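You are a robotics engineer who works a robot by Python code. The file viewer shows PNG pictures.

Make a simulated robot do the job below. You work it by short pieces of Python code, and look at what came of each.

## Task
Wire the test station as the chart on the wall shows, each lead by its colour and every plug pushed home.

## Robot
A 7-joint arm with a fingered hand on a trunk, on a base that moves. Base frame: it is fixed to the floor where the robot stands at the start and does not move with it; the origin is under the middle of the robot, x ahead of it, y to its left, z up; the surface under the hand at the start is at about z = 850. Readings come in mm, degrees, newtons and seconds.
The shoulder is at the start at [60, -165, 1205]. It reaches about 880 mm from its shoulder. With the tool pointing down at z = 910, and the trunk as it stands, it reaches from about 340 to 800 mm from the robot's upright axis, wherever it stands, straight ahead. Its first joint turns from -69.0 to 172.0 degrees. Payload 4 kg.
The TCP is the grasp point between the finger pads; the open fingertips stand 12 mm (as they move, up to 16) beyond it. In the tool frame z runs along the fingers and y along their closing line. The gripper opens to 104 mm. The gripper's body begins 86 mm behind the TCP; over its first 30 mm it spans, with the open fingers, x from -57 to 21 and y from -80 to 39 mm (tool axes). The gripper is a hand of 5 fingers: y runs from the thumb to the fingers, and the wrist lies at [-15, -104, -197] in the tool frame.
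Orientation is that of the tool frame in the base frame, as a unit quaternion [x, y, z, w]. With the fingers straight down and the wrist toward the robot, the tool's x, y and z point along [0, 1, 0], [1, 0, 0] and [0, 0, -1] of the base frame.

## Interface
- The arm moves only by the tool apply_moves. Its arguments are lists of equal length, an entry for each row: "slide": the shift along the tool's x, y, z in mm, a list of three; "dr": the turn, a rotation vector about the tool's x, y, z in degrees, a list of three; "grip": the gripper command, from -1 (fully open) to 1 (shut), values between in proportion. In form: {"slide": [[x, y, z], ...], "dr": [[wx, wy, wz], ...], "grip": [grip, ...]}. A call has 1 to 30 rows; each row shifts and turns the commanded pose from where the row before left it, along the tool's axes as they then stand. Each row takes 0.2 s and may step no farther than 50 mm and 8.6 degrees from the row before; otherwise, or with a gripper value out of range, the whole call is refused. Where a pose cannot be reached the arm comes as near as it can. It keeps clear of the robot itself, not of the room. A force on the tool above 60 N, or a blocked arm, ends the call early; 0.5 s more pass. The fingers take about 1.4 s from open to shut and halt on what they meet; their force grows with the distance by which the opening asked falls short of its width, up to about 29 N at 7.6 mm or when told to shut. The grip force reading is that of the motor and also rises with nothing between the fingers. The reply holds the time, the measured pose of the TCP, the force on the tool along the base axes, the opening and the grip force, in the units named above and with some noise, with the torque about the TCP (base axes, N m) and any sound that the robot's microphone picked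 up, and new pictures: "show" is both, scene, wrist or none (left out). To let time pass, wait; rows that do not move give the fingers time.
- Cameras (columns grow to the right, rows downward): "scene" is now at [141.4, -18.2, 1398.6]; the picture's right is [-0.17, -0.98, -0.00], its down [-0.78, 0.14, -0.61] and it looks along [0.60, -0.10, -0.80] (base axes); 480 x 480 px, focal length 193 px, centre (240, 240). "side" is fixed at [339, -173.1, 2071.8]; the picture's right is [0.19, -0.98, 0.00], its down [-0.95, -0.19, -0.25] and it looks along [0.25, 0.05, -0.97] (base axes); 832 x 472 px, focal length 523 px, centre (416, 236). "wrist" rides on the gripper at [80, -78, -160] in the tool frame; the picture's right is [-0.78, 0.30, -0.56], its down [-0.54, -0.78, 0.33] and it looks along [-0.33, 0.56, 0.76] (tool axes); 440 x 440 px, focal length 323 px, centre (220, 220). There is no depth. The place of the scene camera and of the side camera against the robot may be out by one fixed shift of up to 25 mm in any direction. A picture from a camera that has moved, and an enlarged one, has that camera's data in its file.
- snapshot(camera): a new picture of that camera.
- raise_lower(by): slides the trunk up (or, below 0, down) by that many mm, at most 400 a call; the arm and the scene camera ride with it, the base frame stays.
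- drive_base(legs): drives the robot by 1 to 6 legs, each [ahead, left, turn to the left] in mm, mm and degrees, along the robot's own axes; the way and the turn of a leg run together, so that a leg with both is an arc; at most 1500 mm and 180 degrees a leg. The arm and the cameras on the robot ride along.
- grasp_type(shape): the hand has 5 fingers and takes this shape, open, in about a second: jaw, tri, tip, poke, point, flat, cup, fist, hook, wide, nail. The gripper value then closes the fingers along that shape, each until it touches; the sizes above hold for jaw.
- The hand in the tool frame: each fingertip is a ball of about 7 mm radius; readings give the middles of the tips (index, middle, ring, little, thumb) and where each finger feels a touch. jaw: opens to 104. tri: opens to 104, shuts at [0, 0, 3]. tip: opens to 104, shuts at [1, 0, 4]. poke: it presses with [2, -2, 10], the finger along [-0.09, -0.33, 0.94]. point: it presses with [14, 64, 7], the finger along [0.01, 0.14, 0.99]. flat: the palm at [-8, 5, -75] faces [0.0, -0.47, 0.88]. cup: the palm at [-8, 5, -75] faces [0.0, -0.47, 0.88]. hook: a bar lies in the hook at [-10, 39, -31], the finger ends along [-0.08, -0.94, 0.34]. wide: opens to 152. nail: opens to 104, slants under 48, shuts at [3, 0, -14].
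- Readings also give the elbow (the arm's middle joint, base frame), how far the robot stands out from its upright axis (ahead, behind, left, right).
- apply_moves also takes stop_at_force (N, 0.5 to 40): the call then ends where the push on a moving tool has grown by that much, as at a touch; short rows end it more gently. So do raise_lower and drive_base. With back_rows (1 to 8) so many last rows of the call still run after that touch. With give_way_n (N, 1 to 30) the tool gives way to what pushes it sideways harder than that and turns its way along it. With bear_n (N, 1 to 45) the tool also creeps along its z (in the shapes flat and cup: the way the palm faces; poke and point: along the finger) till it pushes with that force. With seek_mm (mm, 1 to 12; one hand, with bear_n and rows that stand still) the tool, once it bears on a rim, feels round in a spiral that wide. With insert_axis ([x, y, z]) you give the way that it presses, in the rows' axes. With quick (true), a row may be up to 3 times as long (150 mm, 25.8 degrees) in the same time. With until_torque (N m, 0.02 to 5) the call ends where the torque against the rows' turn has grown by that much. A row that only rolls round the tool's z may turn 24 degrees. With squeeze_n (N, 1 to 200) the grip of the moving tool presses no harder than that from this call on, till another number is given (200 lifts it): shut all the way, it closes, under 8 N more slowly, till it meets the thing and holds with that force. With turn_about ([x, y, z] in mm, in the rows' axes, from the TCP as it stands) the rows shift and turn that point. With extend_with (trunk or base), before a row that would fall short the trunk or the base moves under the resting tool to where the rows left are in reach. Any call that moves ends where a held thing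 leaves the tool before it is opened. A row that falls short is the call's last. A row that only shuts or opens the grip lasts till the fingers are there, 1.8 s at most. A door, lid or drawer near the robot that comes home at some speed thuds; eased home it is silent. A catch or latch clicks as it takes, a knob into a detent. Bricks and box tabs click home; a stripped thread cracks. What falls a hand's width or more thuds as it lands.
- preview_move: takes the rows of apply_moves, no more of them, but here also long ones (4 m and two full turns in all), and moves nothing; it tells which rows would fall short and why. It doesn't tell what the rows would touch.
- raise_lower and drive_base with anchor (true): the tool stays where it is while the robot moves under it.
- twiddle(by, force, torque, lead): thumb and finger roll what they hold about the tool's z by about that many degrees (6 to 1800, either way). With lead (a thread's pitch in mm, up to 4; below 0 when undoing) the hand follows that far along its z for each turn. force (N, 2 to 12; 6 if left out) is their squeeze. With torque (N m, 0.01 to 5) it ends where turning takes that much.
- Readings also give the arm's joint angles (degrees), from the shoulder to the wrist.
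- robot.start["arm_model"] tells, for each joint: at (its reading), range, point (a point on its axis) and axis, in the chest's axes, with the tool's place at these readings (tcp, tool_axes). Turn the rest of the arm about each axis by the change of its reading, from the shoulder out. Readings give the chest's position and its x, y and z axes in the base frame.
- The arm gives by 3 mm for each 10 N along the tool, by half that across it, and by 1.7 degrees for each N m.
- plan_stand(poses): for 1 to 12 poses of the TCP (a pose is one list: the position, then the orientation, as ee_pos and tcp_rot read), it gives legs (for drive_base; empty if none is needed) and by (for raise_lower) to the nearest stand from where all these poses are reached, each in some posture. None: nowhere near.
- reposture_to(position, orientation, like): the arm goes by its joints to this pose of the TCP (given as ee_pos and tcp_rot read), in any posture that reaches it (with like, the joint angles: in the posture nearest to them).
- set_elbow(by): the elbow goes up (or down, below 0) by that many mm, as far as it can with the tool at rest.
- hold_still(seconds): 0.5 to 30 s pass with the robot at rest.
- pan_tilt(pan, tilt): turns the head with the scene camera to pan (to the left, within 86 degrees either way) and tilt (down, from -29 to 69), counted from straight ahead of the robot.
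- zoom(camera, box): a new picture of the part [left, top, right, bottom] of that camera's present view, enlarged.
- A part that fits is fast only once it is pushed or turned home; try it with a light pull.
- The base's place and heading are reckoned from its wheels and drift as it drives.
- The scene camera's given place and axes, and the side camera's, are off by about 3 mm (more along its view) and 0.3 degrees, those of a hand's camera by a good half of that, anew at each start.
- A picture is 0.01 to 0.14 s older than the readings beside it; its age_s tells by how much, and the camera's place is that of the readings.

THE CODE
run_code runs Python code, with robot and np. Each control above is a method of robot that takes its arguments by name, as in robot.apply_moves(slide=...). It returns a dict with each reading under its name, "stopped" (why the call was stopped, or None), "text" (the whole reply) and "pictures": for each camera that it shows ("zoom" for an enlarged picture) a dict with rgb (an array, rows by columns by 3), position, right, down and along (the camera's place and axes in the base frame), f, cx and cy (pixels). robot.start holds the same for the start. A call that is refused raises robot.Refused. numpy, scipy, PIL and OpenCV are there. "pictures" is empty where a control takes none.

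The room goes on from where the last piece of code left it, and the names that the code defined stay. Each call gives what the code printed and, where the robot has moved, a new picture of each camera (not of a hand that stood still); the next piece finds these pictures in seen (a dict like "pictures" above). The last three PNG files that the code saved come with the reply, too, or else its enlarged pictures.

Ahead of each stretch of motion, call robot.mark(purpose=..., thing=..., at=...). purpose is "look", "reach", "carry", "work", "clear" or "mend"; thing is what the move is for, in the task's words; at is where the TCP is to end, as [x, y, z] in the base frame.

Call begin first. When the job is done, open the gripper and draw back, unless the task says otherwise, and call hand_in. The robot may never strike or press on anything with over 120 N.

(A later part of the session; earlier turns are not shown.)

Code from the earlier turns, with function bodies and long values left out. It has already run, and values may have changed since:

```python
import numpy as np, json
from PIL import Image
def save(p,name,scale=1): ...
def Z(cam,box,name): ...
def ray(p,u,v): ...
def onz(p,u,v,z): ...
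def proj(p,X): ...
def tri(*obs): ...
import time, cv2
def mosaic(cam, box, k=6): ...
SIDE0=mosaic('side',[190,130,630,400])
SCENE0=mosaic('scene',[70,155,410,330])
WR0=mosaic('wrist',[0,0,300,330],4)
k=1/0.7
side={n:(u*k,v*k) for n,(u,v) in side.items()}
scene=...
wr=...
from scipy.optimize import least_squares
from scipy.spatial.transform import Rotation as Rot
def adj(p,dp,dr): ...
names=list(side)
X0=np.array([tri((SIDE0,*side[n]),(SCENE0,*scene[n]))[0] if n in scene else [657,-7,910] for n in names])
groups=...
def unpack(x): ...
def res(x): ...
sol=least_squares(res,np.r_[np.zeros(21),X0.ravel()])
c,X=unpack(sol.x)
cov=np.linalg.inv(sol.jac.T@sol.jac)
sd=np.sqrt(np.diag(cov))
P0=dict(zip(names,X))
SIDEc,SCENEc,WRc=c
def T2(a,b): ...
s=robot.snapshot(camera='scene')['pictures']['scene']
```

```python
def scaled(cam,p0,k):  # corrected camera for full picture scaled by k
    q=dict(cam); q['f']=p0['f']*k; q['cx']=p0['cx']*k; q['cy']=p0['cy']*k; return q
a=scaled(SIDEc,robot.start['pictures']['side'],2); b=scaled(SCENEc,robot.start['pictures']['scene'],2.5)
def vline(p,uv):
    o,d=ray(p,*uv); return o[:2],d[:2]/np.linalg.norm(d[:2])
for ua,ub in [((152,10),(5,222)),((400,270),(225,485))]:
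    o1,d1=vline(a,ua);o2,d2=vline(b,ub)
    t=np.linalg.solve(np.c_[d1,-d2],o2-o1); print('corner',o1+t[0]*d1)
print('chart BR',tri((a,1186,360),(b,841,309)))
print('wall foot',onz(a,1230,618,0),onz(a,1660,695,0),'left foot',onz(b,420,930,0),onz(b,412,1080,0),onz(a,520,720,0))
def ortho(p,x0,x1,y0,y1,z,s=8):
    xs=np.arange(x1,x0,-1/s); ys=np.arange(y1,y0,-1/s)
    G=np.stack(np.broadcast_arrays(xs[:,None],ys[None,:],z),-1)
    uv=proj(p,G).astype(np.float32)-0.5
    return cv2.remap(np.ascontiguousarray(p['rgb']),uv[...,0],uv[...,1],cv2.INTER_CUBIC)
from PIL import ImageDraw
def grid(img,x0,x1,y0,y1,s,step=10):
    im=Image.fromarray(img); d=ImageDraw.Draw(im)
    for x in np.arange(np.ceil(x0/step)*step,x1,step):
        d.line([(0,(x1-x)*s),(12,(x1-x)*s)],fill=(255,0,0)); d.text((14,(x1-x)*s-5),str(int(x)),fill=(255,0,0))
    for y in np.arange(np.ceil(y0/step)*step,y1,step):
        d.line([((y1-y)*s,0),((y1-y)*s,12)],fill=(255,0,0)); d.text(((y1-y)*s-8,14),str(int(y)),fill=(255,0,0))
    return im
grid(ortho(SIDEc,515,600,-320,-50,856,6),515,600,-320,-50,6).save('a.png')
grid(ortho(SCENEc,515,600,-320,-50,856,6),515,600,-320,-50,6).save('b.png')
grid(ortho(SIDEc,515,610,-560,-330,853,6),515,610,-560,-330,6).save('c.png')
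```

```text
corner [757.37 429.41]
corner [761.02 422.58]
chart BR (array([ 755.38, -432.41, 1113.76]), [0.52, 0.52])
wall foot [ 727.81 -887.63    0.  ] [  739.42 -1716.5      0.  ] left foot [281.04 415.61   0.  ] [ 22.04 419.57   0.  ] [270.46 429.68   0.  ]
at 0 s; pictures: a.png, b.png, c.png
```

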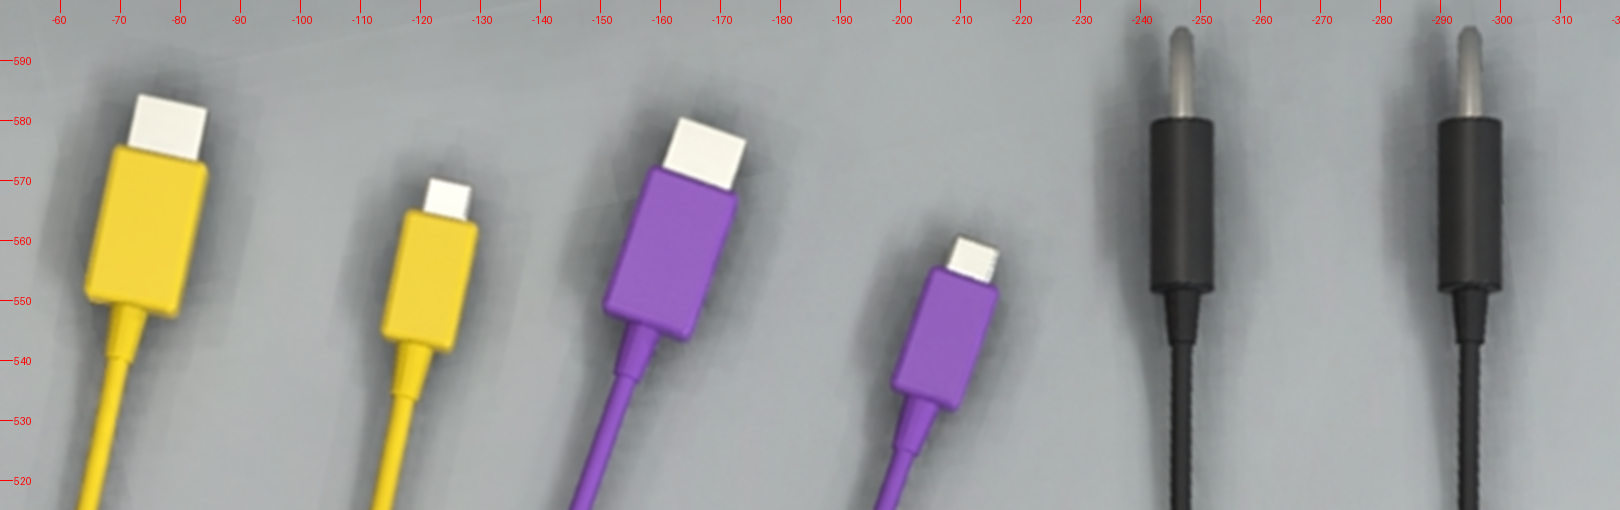

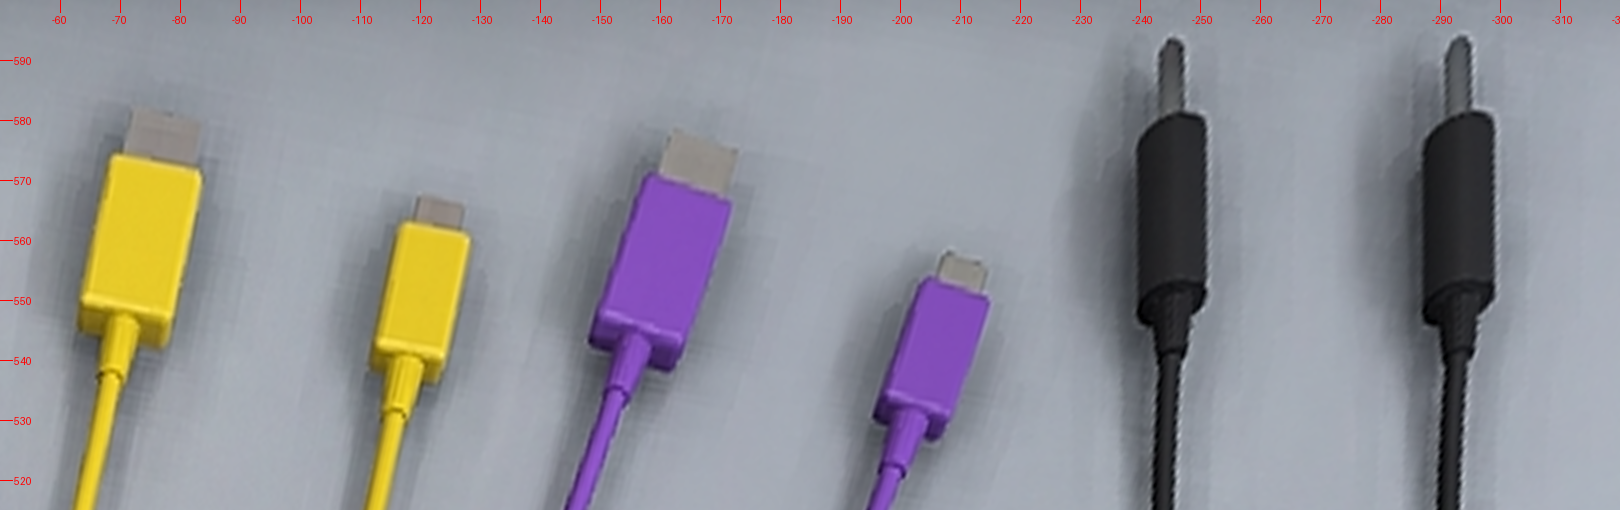

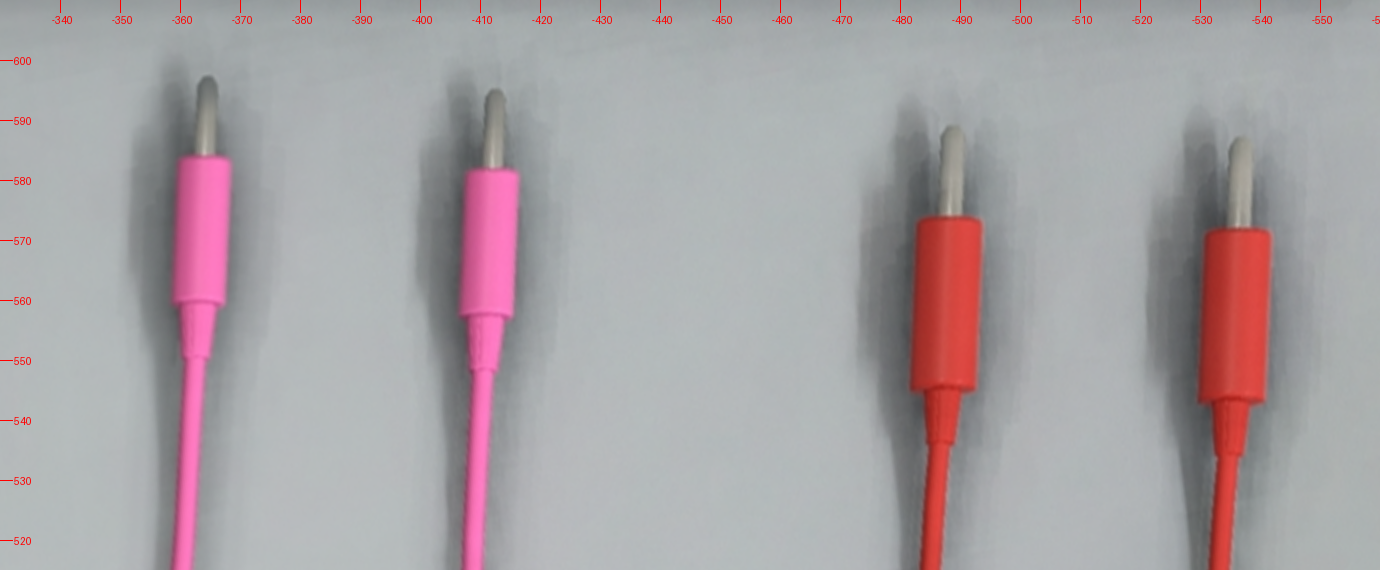

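```python
robot.mark(purpose='reach',thing='pink lead plug',at=[570,-363,857])
r=robot.grasp_type(shape='tip'); print(r['text'])
w=robot.snapshot(camera='wrist')['pictures']['wrist']; save(w,'a.png',2)
Z('scene',[150,60,310,220],'b.png')
Z('side',[240,265,420,367],'c.png')
```

```text
clock: 0.9
ee_pos: [382.6, -6.0, 1212.3]
tcp_rot: [0.707, 0.707, -0.001, -0.002]
ft_force: [-0.1, 0.5, 0.0]
ft_torque: [0.07, -0.02, -0.02]
gripper_width: 103.0
finger_force: 0.0
shape: tip
fingertips: [[0.7, 57.4, 2.7], [-8.8, -2.7, -43.2], [-25.0, -7.4, -52.6], [-36.5, -8.4, -55.1], [0.5, -58.7, 2.3]]
joint angles: [112.3, 30.7, -67.9, 126.8, -91.7, 109.0, -86.7]
elbow: [335.2, -322.4, 1327.0]
trunk travel left (down, up): [-700.0, 210.0]
robot x, y, heading: [-1.4, 0.7, -0.2]
stands out: [450.0, 240.0, 240.0, 397.0]
chest position: [2.9, -2.1, 1205.7]
chest axes: [[1.0, 0.0, -0.0021], [0.0, 1.0, 0.0019], [0.0021, -0.0019, 1.0]]
head pan, tilt: [-10.0, 52.6]
at 1 s; pictures: scene, wrist, side, a.png, b.png, c.png
```

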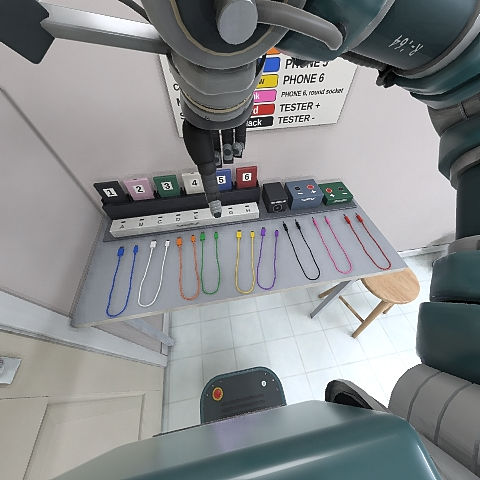

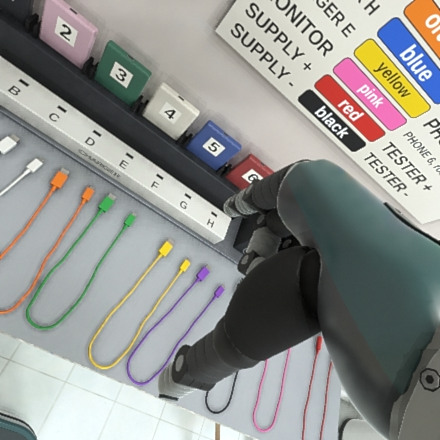

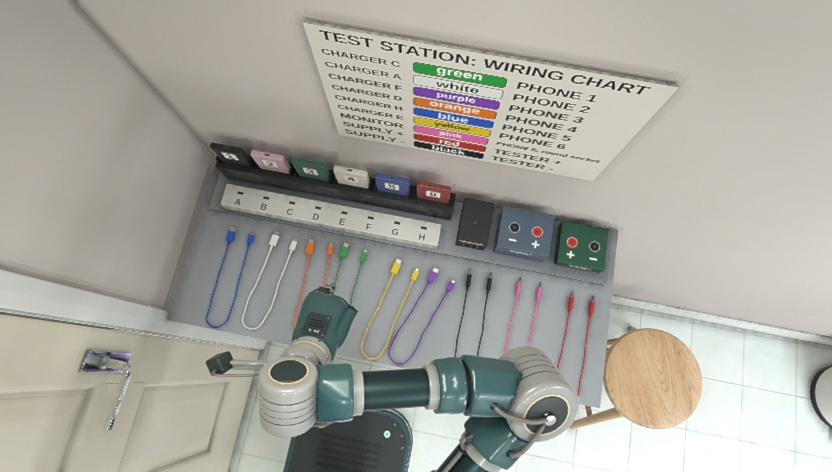

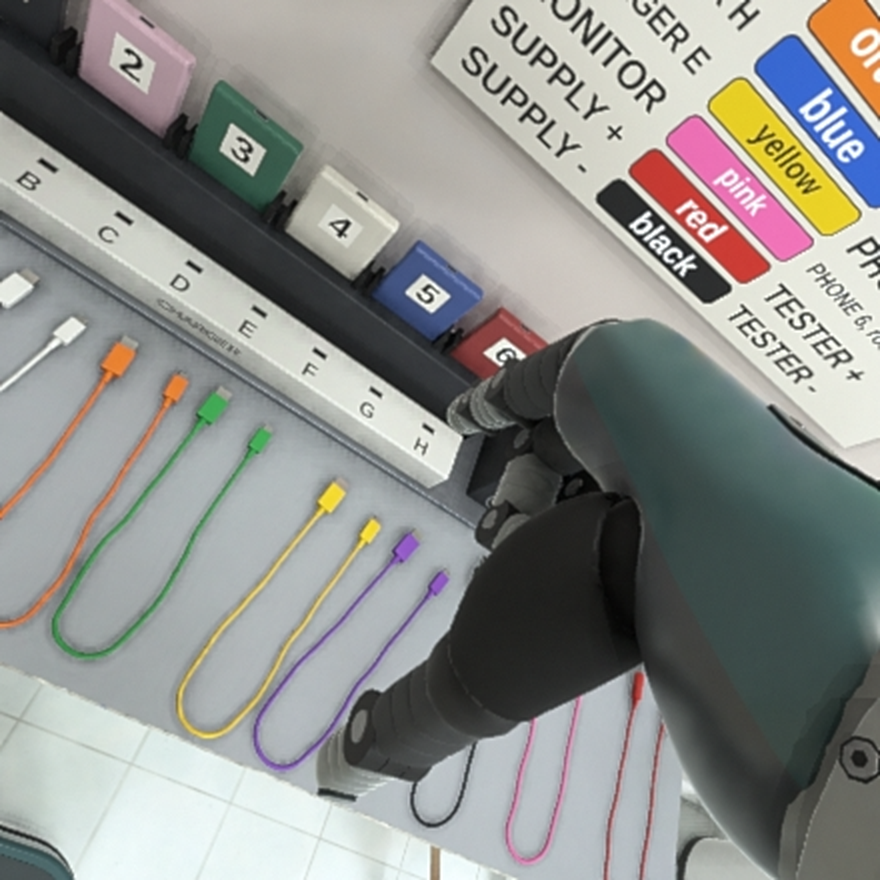

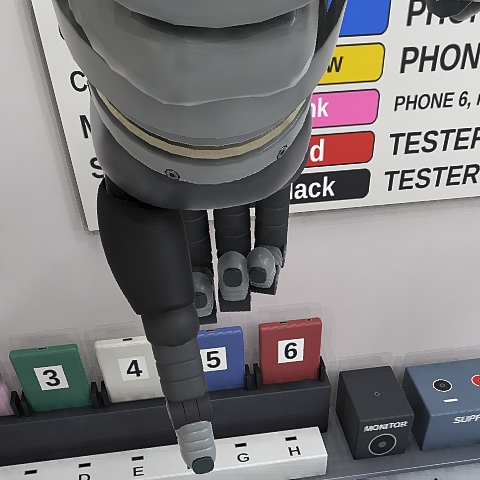

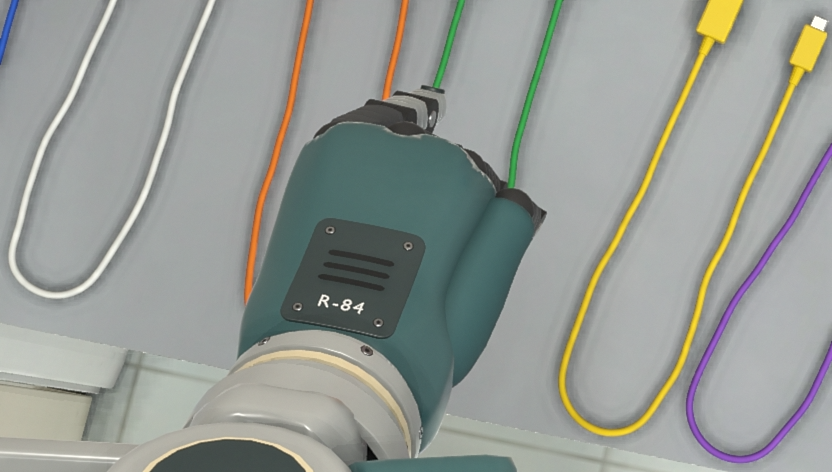

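```python
AM=robot.start['arm_model']
Q0=np.array(AM['at']); PT=np.array(AM['point']); AX=np.array(AM['axis']); AX/=np.linalg.norm(AX,axis=1)[:,None]
RNG=np.array(AM['range']); TCP0=np.array(AM['tcp']); TR0=np.array(AM['tool_axes']).T
def rv(v): return Rot.from_rotvec(v).as_matrix()
def fk(q):
    R=np.eye(3); t=np.zeros(3); pts=[];axs=[]
    for i in range(7):
        pts.append(R@PT[i]+t); axs.append(R@AX[i])
        Ri=rv(AX[i]*np.radians(q[i]-Q0[i])); t=R@(PT[i]-Ri@PT[i])+t; R=R@Ri
    return R@TCP0+t,R@TR0,np.array(pts),np.array(axs)
def ik(p,R,q,chest=(3,-2,1205.7),yaw=0,it=60):
    C=rv([0,0,np.radians(yaw)]); p=C.T@(np.array(p)-chest); R=C.T@R; q=np.array(q,float)
    mid=RNG.mean(1); half=(RNG[:,1]-RNG[:,0])/2
    for k_ in range(it):
        pp,RR,pts,axs=fk(q)
        e=np.r_[(p-pp)/200,Rot.from_matrix(R@RR.T).as_rotvec()]
        J=np.vstack([np.cross(axs,pp-pts).T/200,axs.T])
        Jp=J.T@np.linalg.inv(J@J.T+1e-3*np.eye(6))
        g=-((q-mid)/half)**5*0.25*(k_<it-10)
        dq=Jp@e+(np.eye(7)-Jp@J)@g
        dq*=min(1,0.3/np.abs(dq).max()) if np.abs(dq).max()>0 else 1
        q=np.clip(q+np.degrees(dq),RNG[:,0],RNG[:,1])
    pp,RR,pts,axs=fk(q)
    return q,np.linalg.norm(p-pp),np.degrees(np.linalg.norm(Rot.from_matrix(R@RR.T).as_rotvec())),C@pts[3]+chest
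def Rtool(alpha,mode,yaw=0):
    a=np.radians(alpha); z=np.array([np.cos(a),0,-np.sin(a)]); y=np.array([0,1.0 if mode=='TD' else -1.0,0])
    return rv([0,0,np.radians(yaw)])@np.c_[np.cross(y,z),y,z]
def Rroll(alpha,roll,yaw=0):
    # roll 0: palm down; -90: TD ; +90: HS
    a=np.radians(alpha); z=np.array([np.cos(a),0,-np.sin(a)]); x=np.array([0,1.0,0])
    return rv([0,0,np.radians(yaw)])@np.c_[x,np.cross(z,x),z]@rv([0,0,np.radians(roll)])
print(np.abs(Rroll(45,-90)-Rtool(45,'TD')).max(),np.abs(Rroll(45,90)-Rtool(45,'HS')).max())
def chk(p,al,mode,yaw=0,**kw):
    q=Q0
    for f in (0,0.33,0.66,1):
        q,e,a,el=ik(p,Rroll(al,f*(-90 if mode=='TD' else 90),yaw),q,it=30 if f<1 else 60,**kw)
    return q.round(),round(e,1),round(a,1),el.round()
for n in ['red2','pink1','black1','purpleC','yellowA','greenC','orangeA','whiteA','blueA']:
    print(n,'TD45',*chk(P0[n]+[0,0,5],45,'TD'),'| HS63',*chk(P0[n]+[0,0,5],63,'HS'))
for n in ['T-','S-','MON','J6','H','E','C','A','P6','P4','P2','P1']:
    print(n,'HS45',*chk(P0[n]+[0,0,15],45,'HS'),'| TD27',*chk(P0[n]+[0,0,15],27,'TD'))
print(robot.snapshot(camera='wrist').keys())
```

```text
2.220446049250313e-16 2.220446049250313e-16
red2 TD45 [  83.   65. -135.   41. -164.  -66. -172.] 1.8 2.9 [ 214. -467. 1174.] | HS63 [  54.   73.  -76.   87. -148.   64.  -47.] 0.0 0.0 [ 159. -484. 1142.]
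pink1 TD45 [ 101.   68. -144.   82. -164.  -32. -172.] 2.2 4.7 [ 201. -475. 1218.] | HS63 [  77.   59. -105.  100. -145.   82.  -24.] 0.0 0.0 [ 246. -447. 1160.]
black1 TD45 [  96.   65. -135.   98. -164.  -12. -172.] 1.6 4.2 [ 217. -467. 1210.] | HS63 [  86.   43. -116.  103. -137.   90.   -8.] 0.0 0.0 [ 319. -385. 1179.]
purpleC TD45 [  92.   66. -129.  105. -164.   -4. -172.] 3.3 6.0 [ 212. -470. 1199.] | HS63 [  88.   38. -120.  107. -134.   93.   -1.] 0.0 0.0 [ 338. -361. 1187.]
yellowA TD45 [  81.   51. -114.  108. -164.   15. -172.] 1.9 1.6 [ 284. -418. 1161.] | HS63 [  91.   14. -123.   94. -119.   94.    7.] 0.0 0.0 [ 394. -231. 1201.]
greenC TD45 [  78.   39. -110.  104. -164.   23. -170.] 0.5 0.2 [ 329. -364. 1142.] | HS63 [  89.    1. -121.   81. -114.   95.    5.] 0.0 0.0 [ 400. -156. 1189.]
orangeA TD45 [  79.   19. -111.   96. -164.   33. -160.] 3.2 1.3 [ 381. -257. 1136.] | HS63 [  82.  -18. -115.   56. -115.  100.   -2.] 0.0 0.0 [ 373.  -40. 1152.]
whiteA TD45 [  84.    2. -117.   84. -163.   33. -149.] 0.0 0.0 [ 398. -159. 1161.] | HS63 [  72.  -23. -106.   29. -129.  102.  -13.] 145.8 12.0 [ 349.  -14. 1106.]
blueA TD45 [  84.  -16. -121.   67. -154.   31. -148.] 0.0 0.0 [ 379.  -52. 1163.] | HS63 [  94.  -23.   13.   20.  -11.  109. -170.] 727.5 130.5 [ 373.  -36. 1247.]
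T- HS45 [  75.   58.  -99.   68. -152.   51.  -29.] 0.0 0.0 [ 249. -443. 1154.] | TD27 [  73.   49. -127.   19. -150.  -70. -172.] 29.5 10.8 [ 281. -413. 1128.]
S- HS45 [  86.   46. -110.   87. -149.   76.  -13.] 0.0 0.0 [ 308. -398. 1185.] | TD27 [  83.   61. -112.   71. -164.  -29. -172.] 5.3 13.2 [ 239. -453. 1178.]
MON HS45 [  92.   35. -118.   89. -143.   83.   -4.] 0.0 0.0 [ 348. -347. 1209.] | TD27 [  82.   59. -108.   84. -164.  -14. -172.] 5.3 14.1 [ 248. -447. 1175.]
J6 HS45 [ 102.   22. -117.   81. -129.   86.   -9.] 0.0 0.0 [ 376. -278. 1263.] | TD27 [ 102.   48. -122.   87. -163.   -6. -172.] 0.0 0.0 [ 295. -408. 1247.]
H HS45 [  92.   19. -123.   88. -135.   89.    9.] 0.0 0.0 [ 388. -258. 1206.] | TD27 [  68.   53.  -94.   95. -164.    5. -172.] 17.0 20.6 [ 266. -423. 1123.]
E HS45 [  87.  -10. -120.   61. -126.   94.    6.] 0.0 0.0 [ 391.  -89. 1177.] | TD27 [  68.   29.  -93.   92. -164.   26. -172.] 33.9 19.2 [ 345. -310. 1089.]
C HS45 [  76.  -23. -111.   32. -136.   96.   -6.] 97.2 7.3 [ 356.  -15. 1126.] | TD27 [  70.    9.  -96.   79. -164.   32. -172.] 36.6 15.2 [ 378. -200. 1087.]
A HS45 [  25.  -16. -110.   19. -134. -110.   89.] 340.6 153.0 [189. -55. 910.] | TD27 [  83.  -18. -123.   54. -164.   28. -141.] 21.9 10.2 [ 375.  -42. 1159.]
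P6 HS45 [ 102.   18. -118.   79. -127.   87.   -7.] 0.0 0.0 [ 384. -253. 1265.] | TD27 [ 101.   46. -120.   88. -163.   -2. -171.] 0.0 0.0 [ 307. -397. 1244.]
P4 HS45 [  97.   -9. -115.   53. -121.   92.   -9.] 0.0 0.0 [ 392.  -93. 1239.] | TD27 [  97.   25. -114.   86. -164.   16. -164.] 0.0 0.0 [ 374. -294. 1237.]
P2 HS45 [  88.  -23. -111.   19. -127.   97.  -18.] 201.8 15.0 [ 366.  -15. 1191.] | TD27 [  99.   -5. -120.   64. -158.   20. -154.] 0.0 0.0 [ 395. -119. 1248.]
P1 HS45 [  86.  -23. -111.    2. -128.   97.  -21.] 397.7 29.4 [ 365.  -15. 1179.] | TD27 [  97.  -23. -131.   40. -136.   13. -162.] 16.4 1.2 [ 367.  -18. 1233.]
dict_keys(['stopped', 'text', 'taken', 'pictures'])
at 1 s; pictures: none, as the robot has not moved
```

```python
def rodr(k,t):
    t=np.asarray(t)[...,None,None]; K=np.array([[0,-k[2],k[1]],[k[2],0,-k[0]],[-k[1],k[0],0]])
    return np.eye(3)+np.sin(t)*K+(1-np.cos(t))*(K@K)
def ang(k,u,v):
    u=u-(u@k)[...,None]*k; v=v-(v@k)[...,None]*k
    return np.arctan2(np.cross(u,v)@k,(u*v).sum(-1))
def euler3(R,a,b,c):
    # R=Ra Rb Rc ; two solutions
    v=R@c; ab=a@b; al=(ab*(b@c)-v@a)/(ab*ab-1); be=(ab*(v@a)-b@c)/(ab*ab-1); n=np.cross(a,b)
    g=np.sqrt(np.maximum(0,(1-al**2-be**2-2*al*be*ab)/(n@n))); out=[]
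    for s in (1,-1):
        z=al[...,None]*a+be[...,None]*b+s*g[...,None]*n
        t2=ang(b,np.broadcast_to(c,z.shape),z); t1=ang(a,z,v)
        Rr=np.swapaxes(rodr(a,t1)@rodr(b,t2),-1,-2)@R
        u=np.cross(c,b); t3=ang(c,np.broadcast_to(u,z.shape),Rr@u)
        out.append(np.degrees(np.stack([t1,t2,t3],-1)))
    return out
SH=PT[1]; WRI=PT[5]; WT=TR0.T@(WRI-TCP0)
_q4=np.linspace(2,144,400); _W=(rodr(AX[3],np.radians(_q4-Q0[3]))@(WRI-PT[3]))+PT[3]-SH; _D=np.linalg.norm(_W,axis=1); _i=_D.argmax()
SW=np.radians(np.arange(-180,180,3.0))
wrap=lambda x:(x+180)%360-180
def family(p,R,base=(0,0,0),dz=0):
    C=rv([0,0,np.radians(base[2])]); ch=np.array([base[0],base[1],1205.7+dz])+C@[4,-2.5,0]
    p=C.T@(np.array(p)-ch); R=C.T@R; w=p+R@WT-SH; d=np.linalg.norm(w)
    if d>_D[_i] or d<_D[-1]: return None
    q4=np.interp(-d,-_D[_i:],_q4[_i:]); R4=rodr(AX[3],np.radians(q4-Q0[3])); w0=R4@(WRI-PT[3])+PT[3]-SH
    u=w/d; u0=w0/np.linalg.norm(w0); e0=PT[3]-SH; e0=e0-(e0@u0)*u0; e0/=np.linalg.norm(e0)
    dn=np.array([0,0,-1.0]); dn-=(dn@u)*u; dn/=np.linalg.norm(dn)
    Rs=rodr(u,-SW)@(np.c_[u,dn,np.cross(u,dn)]@np.c_[u0,e0,np.cross(u0,e0)].T)
    el=(Rs@(PT[3]-SH)+SH)@C.T+ch
    s=[wrap(x+Q0[:3]) for x in euler3(Rs,*AX[:3])]
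    mg=lambda q,r:np.minimum(q-r[:,0],r[:,1]-q).min(-1)
    qs=np.where((mg(s[0],RNG[:3])>mg(s[1],RNG[:3]))[:,None],s[0],s[1])
    Rw=np.swapaxes(Rs@R4,-1,-2)@R@TR0.T
    out=[]
    ws=[wrap(x+Q0[4:]) for x in euler3(Rw,*AX[4:])]
    if ws[0][:,1].mean()<0: ws=ws[::-1]
    for wq in ws:
        q=np.c_[qs,np.full(len(SW),q4),wq]; out.append((q,mg(q,RNG)))
    return out,el
def show(p,R,**kw):
    f=family(p,R,**kw)
    if f is None: return 'far'
    s=''
    for b,(q,m) in enumerate(f[0]):
        ok=np.degrees(SW[(m>2)])
        i=m.argmax()
        s+=f' b{b}: '+(f'm{m[i]:.0f} sw{np.degrees(SW[i]):.0f}[{ok.min():.0f},{ok.max():.0f}] {q[i].round().astype(int).tolist()}' if len(ok) else '-')
    return s
print(show([382.7,-5.9,1212],Rroll(90,0)))
for dz in (-150,0,200):
  for n in ['red2','black1','greenC','blueA']:
    for al in (45,65):
        print(dz,n,al,'TD',show(P0[n]+[0,0,5],Rtool(al,'TD'),dz=dz))
```

```text
b0: m17 sw105[87,147] [125, 34, -82, 127, -87, 96, -87] b1: m17 sw105[87,147] [125, 34, -82, 127, 93, -96, 93]
-150 red2 45 TD  b0: m46 sw99[-180,177] [90, 79, -100, 56, -28, 69, 35] b1: m37 sw72[-3,147] [42, 73, -29, 56, 125, -78, -134]
-150 red2 65 TD  b0: m30 sw108[-159,168] [101, 65, -117, 38, -29, 85, 47] b1: m27 sw93[-159,168] [89, 66, -93, 38, 136, -88, -129]
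-150 black1 45 TD  b0: m36 sw36[-150,156] [22, 41, 3, 108, -104, 79, 93] b1: m36 sw36[-150,156] [22, 41, 3, 108, 76, -79, -87]
-150 black1 65 TD  b0: m48 sw75[-150,153] [60, 65, -53, 96, -75, 65, 103] b1: m48 sw75[-108,153] [60, 65, -53, 96, 105, -65, -77]
-150 greenC 45 TD  b0: m30 sw39[-18,126] [39, 25, -34, 114, -134, 72, 126] b1: m30 sw18[-18,135] [31, 9, -19, 114, 38, -84, -68]
-150 greenC 65 TD  b0: m37 sw48[-15,138] [54, 27, -42, 102, -114, 78, 135] b1: m42 sw57[-15,138] [59, 32, -51, 102, 71, -71, -42]
-150 blueA 45 TD  b0: m12 sw57[36,144] [66, -11, -71, 78, -151, 60, 159] b1: m14 sw84[27,144] [82, -9, -89, 78, 39, -50, -3]
-150 blueA 65 TD  b0: m12 sw78[36,144] [83, -11, -82, 64, -113, 53, 160] b1: m12 sw90[36,144] [89, -11, -91, 64, 76, -47, -18]
0 red2 45 TD  b0: m40 sw72[-138,144] [33, 62, -27, 42, -56, 74, 29] b1: m25 sw36[-138,108] [30, 49, 10, 42, 90, -87, -147]
0 red2 65 TD  b0: m18 sw-117[-135,150] [77, 39, 127, 20, 103, 94, 19] b1: m18 sw18[-135,120] [55, 46, 7, 20, 60, -97, -142]
0 black1 45 TD  b0: m46 sw36[-141,126] [9, 33, 3, 98, -107, 67, 74] b1: m46 sw36[-141,126] [9, 33, 3, 98, 73, -67, -106]
0 black1 65 TD  b0: m55 sw69[-141,159] [34, 55, -37, 89, -86, 60, 92] b1: m55 sw72[-93,123] [36, 57, -42, 89, 96, -58, -88]
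0 greenC 45 TD  b0: m25 sw51[-24,135] [32, 32, -49, 104, -139, 45, 125] b1: m40 sw27[-24,135] [19, 17, -28, 104, 39, -58, -74]
0 greenC 65 TD  b0: m45 sw54[-21,138] [43, 30, -52, 95, -118, 59, 127] b1: m49 sw48[-24,138] [39, 27, -46, 95, 59, -63, -56]
0 blueA 45 TD  b0: m9 sw99[60,126] [77, -13, -111, 67, -155, 35, -161] b1: m13 sw69[15,126] [61, -10, -89, 67, 21, -41, -6]
0 blueA 65 TD  b0: m10 sw75[27,126] [69, -13, -89, 56, -120, 41, 157] b1: m10 sw75[27,126] [69, -13, -89, 56, 60, -41, -23]
200 red2 45 TD far
200 red2 65 TD far
200 black1 45 TD  b0: m63 sw69[-129,150] [17, 41, -37, 65, -66, 34, 36] b1: m32 sw45[-129,150] [11, 29, -12, 65, 91, -47, -140]
200 black1 65 TD  b0: m57 sw54[-132,147] [24, 34, -28, 59, -93, 56, 63] b1: m55 sw57[-87,144] [25, 35, -31, 59, 90, -55, -117]
200 greenC 45 TD  b0: m40 sw42[-33,135] [20, 19, -47, 72, -124, 22, 89] b1: m51 sw84[-33,135] [45, 28, -91, 72, -11, -7, 12]
200 greenC 65 TD  b0: m48 sw84[-33,138] [50, 25, -89, 66, -92, 20, 108] b1: m48 sw84[-33,138] [50, 25, -89, 66, 88, -21, -72]
200 blueA 45 TD far
200 blueA 65 TD far
at 1 s; pictures: none, as the robot has not moved
```

```python
LAST=r
def pose(r=None):
    r=r or LAST
    return np.array(r['ee_pos'],float),Rot.from_quat(r['tcp_rot']).as_matrix()
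def rows_from(poses,start=None):
    p,R=start or pose(); S=[];D=[]
    for p2,R2 in poses:
        S.append((R.T@(np.array(p2)-p)).tolist()); D.append(np.degrees(Rot.from_matrix(R.T@R2).as_rotvec()).tolist()); p,R=np.array(p2,float),R2
    return S,D
def prev(poses,g=0.5):
    S,D=rows_from(poses)
    try:
        r=robot.preview_move(slide=S,dr=D,grip=[g]*len(S)); return r
    except robot.Refused as e: return {'text':'refused '+str(e)}
def cyc(n,s,al,mode,al2=None):
    sg=-90 if mode=='TD' else 90; p=P0[n]+[0,0,5]; q=P0[s]+[0,0,15]; al2=90-al
    return [((p+pose()[0])/2,Rroll((al+90)/2,sg/2)),(p+[0,0,60],Rroll(al,sg)),(p,Rroll(al,sg)),(p+[0,0,80],Rroll(al,sg))]+[((p+[0,0,80])*(1-f)+(q+[-30,0,50])*f,Rroll(al+(al2-al)*f,sg*(1-2*f))) for f in (.25,.5,.75,1)]+[(q,Rroll(al2,-sg))]
r=prev(cyc('orangeA','D',45,'TD')); print(r)
for a in [('orangeA','D',55,'TD'),('orangeA','D',63,'HS'),('yellowA','E',45,'TD'),('yellowA','E',60,'TD'),('pink1','MON',45,'TD'),('pink1','MON',60,'TD'),('pink1','MON',63,'HS')]:
    print(a,prev(cyc(*a))['text'])
```

```text
{'stopped': None, 'text': 'would fall short: row 5, 6, 7, 8, 9 (row 5: joint 5, 7 at its end (1 is at the shoulder); short by 11.0 mm and 29.0 degrees; another posture of the arm reaches the last pose; with extend_with the robot looks for a place from which the rows are in reach)\nfingertips at the last pose, as now bent (base frame): [[664.0, 74.0, 906.0], [624.0, 135.0, 931.0], [606.0, 139.0, 927.0], [596.0, 140.0, 920.0], [662.0, 191.0, 906.0]]', 'would fall short': 'row 5, 6, 7, 8, 9 (row 5: joint 5, 7 at its end (1 is at the shoulder); short by 11.0 mm and 29.0 degrees; another posture of the arm reaches the last pose; with extend_with the robot looks for a place from which the rows are in reach)', 'fingertips at the last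 pose, as now bent (base frame)': [[664.0, 74.0, 906.0], [624.0, 135.0, 931.0], [606.0, 139.0, 927.0], [596.0, 140.0, 920.0], [662.0, 191.0, 906.0]], 'pictures': {}}
('orangeA', 'D', 55, 'TD') would fall short: row 5, 6, 7, 8, 9 (row 5: joint 5 at its end (1 is at the shoulder); short by 6.0 mm and 18.0 degrees; another posture of the arm reaches the last pose; with extend_with the robot looks for a place from which the rows are in reach)
fingertips at the last pose, as now bent (base frame): [[664.0, 73.0, 906.0], [620.0, 134.0, 924.0], [603.0, 138.0, 917.0], [595.0, 139.0, 908.0], [662.0, 190.0, 906.0]]
('orangeA', 'D', 63, 'HS') would fall short: row 7, 8, 9 (row 7: joint 3, 5 at its end (1 is at the shoulder); short by 11.0 mm and 29.0 degrees; another posture of the arm reaches the last pose; with extend_with the robot looks for a place from which the rows are in reach)
fingertips at the last pose, as now bent (base frame): [[663.0, 189.0, 905.0], [626.0, 128.0, 935.0], [625.0, 124.0, 953.0], [628.0, 124.0, 965.0], [663.0, 72.0, 906.0]]
('yellowA', 'E', 45, 'TD') would fall short: row 5, 6, 7, 8, 9 (row 5: joint 5, 7 at its end (1 is at the shoulder); short by 13.0 mm and 15.0 degrees; another posture of the arm reaches the last pose; with extend_with the robot looks for a place from which the rows are in reach)
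fingertips at the last pose, as now bent (base frame): [[663.0, 11.0, 906.0], [624.0, 72.0, 931.0], [605.0, 76.0, 927.0], [595.0, 77.0, 920.0], [662.0, 128.0, 906.0]]
('yellowA', 'E', 60, 'TD') would fall short: row 2, 4, 6, 7, 8, 9 (row 2: joint 3, 7 at its end (1 is at the shoulder); short by 7.0 mm and 2.0 degrees; another posture of the arm reaches the last pose; with extend_with the robot looks for a place from which the rows are in reach)
fingertips at the last pose, as now bent (base frame): [[664.0, 10.0, 907.0], [619.0, 71.0, 921.0], [602.0, 75.0, 912.0], [594.0, 76.0, 902.0], [662.0, 127.0, 906.0]]
('pink1', 'MON', 45, 'TD') would fall short: row 2, 3, 4, 5, 7, 8, 9 (row 2: joint 7 at its end (1 is at the shoulder); short by 222.0 mm and 48.0 degrees; another posture of the arm reaches the last pose; with extend_with the robot looks for a place from which the rows are in reach)
fingertips at the last pose, as now bent (base frame): [[690.0, -293.0, 938.0], [651.0, -232.0, 963.0], [632.0, -228.0, 958.0], [622.0, -227.0, 951.0], [689.0, -176.0, 937.0]]
('pink1', 'MON', 60, 'TD') would fall short: row 2, 3, 4, 5, 7, 8, 9 (row 2: joint 7 at its end (1 is at the shoulder); short by 233.0 mm and 47.0 degrees; another posture of the arm reaches the last pose; with extend_with the robot looks for a place from which the rows are in reach)
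fingertips at the last pose, as now bent (base frame): [[691.0, -293.0, 938.0], [646.0, -232.0, 952.0], [629.0, -228.0, 943.0], [621.0, -227.0, 934.0], [689.0, -176.0, 938.0]]
('pink1', 'MON', 63, 'HS') would fall short: row 5, 6, 7, 8, 9 (row 5: joint 3, 5 at its end (1 is at the shoulder); short by 6.0 mm and 8.0 degrees; another posture of the arm reaches the last pose; with extend_with the robot looks for a place from which the rows are in reach)
fingertips at the last pose, as now bent (base frame): [[690.0, -177.0, 936.0], [653.0, -238.0, 966.0], [651.0, -242.0, 985.0], [655.0, -243.0, 997.0], [689.0, -294.0, 938.0]]
at 1 s; pictures: scene, wrist, side
```

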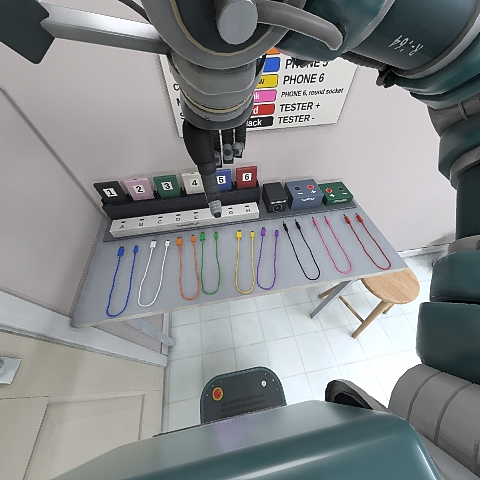

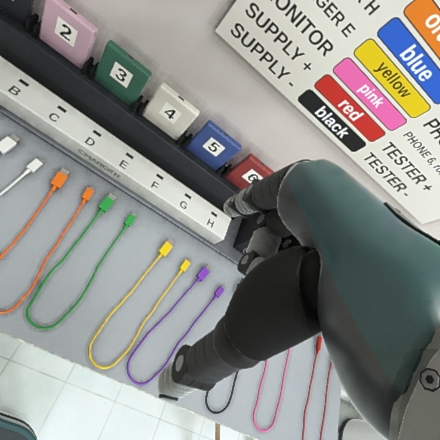

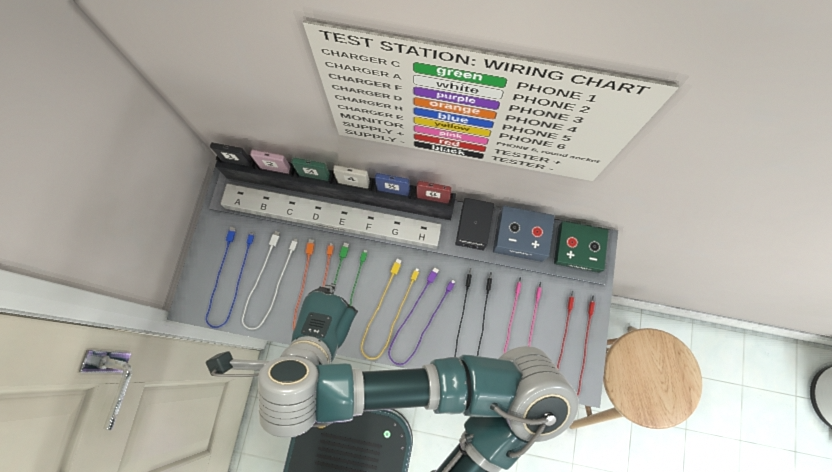

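```python
from scipy.spatial.transform import Slerp
def dense(poses,n=6):
    out=[poses[0]]
    for (p1,R1),(p2,R2) in zip(poses[:-1],poses[1:]):
        w=Rot.from_matrix(R1.T@R2).as_rotvec(); m=max(1,int(np.ceil(max(np.linalg.norm(np.array(p2)-p1)/25,np.degrees(np.linalg.norm(w))/6))))
        for i in range(1,m+1): out.append((np.array(p1)+(np.array(p2)-p1)*i/m,R1@rv(w*i/m)))
    return out
def dp(poses,q0=None,maxstep=16,**kw):
    best=None;hist=[]
    for p,R in dense(poses):
        f=family(p,R,**kw)
        if f is None: return -99,None
        q=np.vstack([f[0][0][0],f[0][1][0]]); m=np.r_[f[0][0][1],f[0][1][1]]
        sw=np.degrees(np.r_[SW,SW]); m=np.where((sw>5)&(sw<150),m,-99)
        if best is None:
            best=m if q0 is None else np.where(np.abs(q-q0).max(1)<10,m,-99); hist.append((q,None))
        else:
            D=np.abs(q[:,None]-hist[-1][0][None]).max(2); c=np.where(D<maxstep,best[None]-D*1e-3,-99)
            j=c.argmax(1); best=np.minimum(m,c.max(1)); hist.append((q,j))
    i=best.argmax(); b=best[i]; path=[]
    for q,j in hist[::-1]:
        path.append(q[i]); i=j[i] if j is not None else None
    return b,np.array(path[::-1])
def rollpath(p,q,al,mode,via,amid):
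    sg=-90 if mode=='TD' else 90; al2=90-al
    end=-sg if via=='down' else 3*sg
    L=[(p,Rroll(al,sg)),(p+[0,0,60],Rroll(al,sg))]
    for f in np.linspace(0,1,9)[1:]:
        L.append(((p+[0,0,60])*(1-f)+(q+[-20,0,40])*f,Rroll(al+(al2-al)*f+(amid-45)*np.sin(np.pi*f),sg+(end-sg)*f)))
    return L+[(q,Rroll(al2,-sg))]
for n,s,base in [('yellowA','E',(0,0,0)),('yellowC','P6',(0,0,0)),('orangeA','D',(50,100,0)),('greenC','P1',(80,120,20))]:
  for al,mode in ((45,'TD'),(63,'HS')):
    for via,amid in (('down',45),('down',10),('down',80),('up',45),('up',15)):
        o=[]
        for dz in (-150,0,150):
            b,path=dp(rollpath(P0[n]+[0,0,5],P0[s]+[0,0,15],al,mode,via,amid),base=base,dz=dz); o.append(round(b))
            if dz==0: pp=path
        print(n,s,al,mode,via,amid,o,'' if pp is None or o[1]<0 else (pp[0].round().astype(int).tolist(),pp[-1].round().astype(int).tolist()))
```

```text
yellowA E 45 TD down 45 [-1, 7, 5] ([76, 52, -108, 108, 24, -16, -4], [43, -16, -45, 62, -36, -101, 141])
yellowA E 45 TD down 10 [-1, 7, 5] ([26, 42, -41, 108, 53, -43, -65], [43, -16, -45, 62, 144, 101, -39])
yellowA E 45 TD down 80 [-1, 7, 5] ([65, 53, -93, 108, 38, -20, -25], [43, -16, -45, 62, -36, -101, 141])
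yellowA E 45 TD up 45 [16, 16, 6] ([30, 45, -48, 108, -127, 39, 120], [81, -7, -110, 62, -137, 99, 2])
yellowA E 45 TD up 15 [16, 16, 5] ([36, 48, -56, 108, -127, 35, 125], [81, -7, -110, 62, -137, 99, 2])
yellowA E 63 HS down 45 [-2, 0, 17] ([67, 21, -91, 94, 34, -113, 170], [102, 10, -146, 91, -29, -37, 81])
yellowA E 63 HS down 10 [-3, -1, 17] 
yellowA E 63 HS down 80 [2, 0, 17] ([67, 21, -91, 94, 34, -113, 170], [96, 16, -136, 91, -26, -33, 67])
yellowA E 63 HS up 45 [20, 12, 19] ([92, 13, -125, 94, -117, 92, 8], [28, 9, -33, 91, -150, 42, 100])
yellowA E 63 HS up 15 [20, 12, 5] ([92, 13, -125, 94, -117, 92, 8], [28, 9, -33, 91, -150, 42, 100])
yellowC P6 45 TD down 45 [15, 14, 24] ([68, 60, -99, 108, 46, -14, -32], [46, -8, -16, 79, -43, -94, 108])
yellowC P6 45 TD down 10 [15, 14, 24] ([22, 49, -38, 108, 62, -39, -72], [46, -8, -16, 79, 137, 94, -72])
yellowC P6 45 TD down 80 [15, 14, 24] ([59, 60, -87, 108, 55, -17, -44], [46, -8, -16, 79, -43, -94, 108])
yellowC P6 45 TD up 45 [23, 26, 26] ([30, 54, -50, 108, -117, 33, 114], [102, 18, -119, 79, -126, 87, -7])
yellowC P6 45 TD up 15 [25, 26, 15] ([49, 59, -75, 108, -121, 22, 127], [102, 18, -119, 79, -126, 87, -7])
yellowC P6 63 HS down 45 [0, 1, 19] ([19, -2, -24, 100, 139, 107, -74], [115, 37, -144, 88, 92, 15, -52])
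yellowC P6 63 HS down 10 [0, 1, 19] ([19, -2, -24, 100, 139, 107, -74], [115, 37, -144, 88, 92, 15, -52])
yellowC P6 63 HS down 80 [0, 1, 19] ([19, -2, -24, 100, -41, -107, 106], [57, 44, -54, 88, 76, -32, -83])
yellowC P6 63 HS up 45 [20, 21, 24] ([91, 22, -123, 100, -123, 93, 6], [65, 47, -66, 88, -100, 26, 99])
yellowC P6 63 HS up 15 [20, 21, 15] ([91, 22, -123, 100, -123, 93, 6], [48, 37, -37, 88, -110, 43, 92])
orangeA D 45 TD down 45 [-2, 7, 15] ([79, 37, -115, 114, 5, -33, 23], [29, -16, -36, 81, -51, -101, 129])
orangeA D 45 TD down 10 [-2, 7, 15] ([79, 37, -115, 114, 5, -33, 23], [29, -16, -36, 81, -51, -101, 129])
orangeA D 45 TD down 80 [12, 7, 15] ([46, 39, -74, 114, 25, -41, -23], [29, -16, -36, 81, -51, -101, 129])
orangeA D 45 TD up 45 [19, 15, 16] ([19, 24, -40, 114, -149, 55, 123], [97, -7, -131, 81, -115, 91, 21])
orangeA D 45 TD up 15 [19, 15, 12] ([19, 24, -40, 114, -149, 55, 123], [97, -7, -131, 81, -115, 91, 21])
orangeA D 63 HS down 45 [-16, -8, 8] 
orangeA D 63 HS down 10 [-16, -8, 8] 
orangeA D 63 HS down 80 [1, -8, 8] 
orangeA D 63 HS up 45 [19, 13, 16] ([91, -4, -123, 88, -108, 96, 15], [17, 10, -25, 104, -149, 47, 94])
orangeA D 63 HS up 15 [19, 8, 8] ([91, -4, -123, 88, -108, 96, 15], [32, 28, -49, 104, -156, 36, 126])
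greenC P1 45 TD down 45 [-99, -2, 5] 
greenC P1 45 TD down 10 [-99, -2, 5] 
greenC P1 45 TD down 80 [0, -2, 5] 
greenC P1 45 TD up 45 [4, 10, 15] ([-22, 22, 22, 127, -122, 62, 89], [107, -9, -133, 61, -95, 96, 8])
greenC P1 45 TD up 15 [4, 8, 5] ([-36, 63, 8, 127, -131, 25, 127], [107, -9, -133, 61, -95, 96, 8])
greenC P1 63 HS down 45 [1, -6, 14] 
greenC P1 63 HS down 10 [-22, -6, 14] 
greenC P1 63 HS down 80 [6, -1, 14] 
greenC P1 63 HS up 45 [6, 13, 17] ([92, 47, -130, 122, 55, -100, -157], [35, 10, -28, 104, 12, -62, -57])
greenC P1 63 HS up 15 [6, 13, 17] ([92, 47, -130, 122, 55, -100, -157], [37, 12, -30, 104, 12, -62, -54])
at 1 s; pictures: none, as the robot has not moved
```

```python
def marg(p,R,mode,**kw):
    f=family(p,R,**kw)
    if f is None: return -99,None,None
    q,m=f[0][0]; sw=np.degrees(SW)
    ok=(sw>15)&(sw<130)&((q[:,6]>50) if mode=='TD' else (np.abs(q[:,6])<70))&(q[:,4]<0)
    m=np.where(ok,np.minimum(m,q[:,3]-15),-99); i=m.argmax(); return m[i],q[i],f[1][i]
def need(lst):
    L=[]
    for n,s,mode in lst:
        al=42 if mode=='TD' else 63; m2='HS' if mode=='TD' else 'TD'
        L+=[(n,P0[n]+[0,0,5],Rtool(al,mode),mode),(s,P0[s]+[0,0,15],Rtool(90-al,m2),m2)]
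    return L
GL=need([('whiteA','A','HS'),('whiteC','P2','HS'),('greenA','C','HS'),('greenC','P1','HS'),('orangeA','D','HS'),('orangeC','P4','TD'),('blueA','H','TD'),('blueC','P5','TD')])
GM=need([('yellowA','E','HS'),('yellowA','E','TD'),('yellowC','P6','TD'),('purpleA','F','HS'),('purpleA','F','TD'),('purpleC','P3','HS')])
def score(G,base,dz): return min(marg(p,R,m,base=base,dz=dz)[0] for n,p,R,m in G)
t0=time.time(); out=[]
for bx in (0,50,100):
  for by in (40,90):
    for h in (0,15,30,45):
      for dz in (-100,0,100):
        out.append((round(score(GL,(bx,by,h),dz)),round(score(GM,(bx,by,h),dz)),bx,by,h,dz))
out.sort(reverse=True); print(out[:25],time.time()-t0)
print('base front',onz(SCENEc|{'f':192.7*2.5,'cx':600,'cy':600},600,922,250),onz(SCENEc|{'f':192.7*2.5,'cx':600,'cy':600},500,1020,250),onz(SCENEc|{'f':192.7*2.5,'cx':600,'cy':600},712,1000,250))
```

```text
[(2, 21, 0, 90, 0, -100), (0, 21, 0, 40, 0, -100), (-1, 17, 0, 90, 15, -100), (-2, 19, 50, 90, 0, -100), (-2, 17, 0, 40, 15, -100), (-3, 16, 50, 40, 0, -100), (-3, 14, 0, 90, 30, -100), (-3, 13, 0, 90, 45, -100), (-4, 14, 0, 40, 30, -100), (-5, 12, 50, 90, 15, -100), (-5, 11, 0, 40, 45, -100), (-6, 11, 50, 40, 15, -100), (-6, 9, 100, 90, 0, -100), (-6, 9, 100, 40, 0, -100), (-7, 24, 0, 90, 0, 0), (-7, 7, 50, 90, 30, -100), (-8, 19, 0, 90, 0, 100), (-8, 5, 50, 40, 30, -100), (-8, 4, 50, 90, 45, -100), (-9, 20, 0, 90, 15, 0), (-9, 18, 0, 90, 30, 0), (-9, 15, 0, 90, 45, 0), (-9, 3, 100, 90, 15, -100), (-9, 2, 100, 40, 15, -100), (-9, 2, 50, 40, 45, -100)] 10.548893928527832
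base front [206.46  -9.24 250.  ] [ 94.17 192.1  250.  ] [  54.68 -188.88  250.  ]
at 1 s; pictures: none, as the robot has not moved
```

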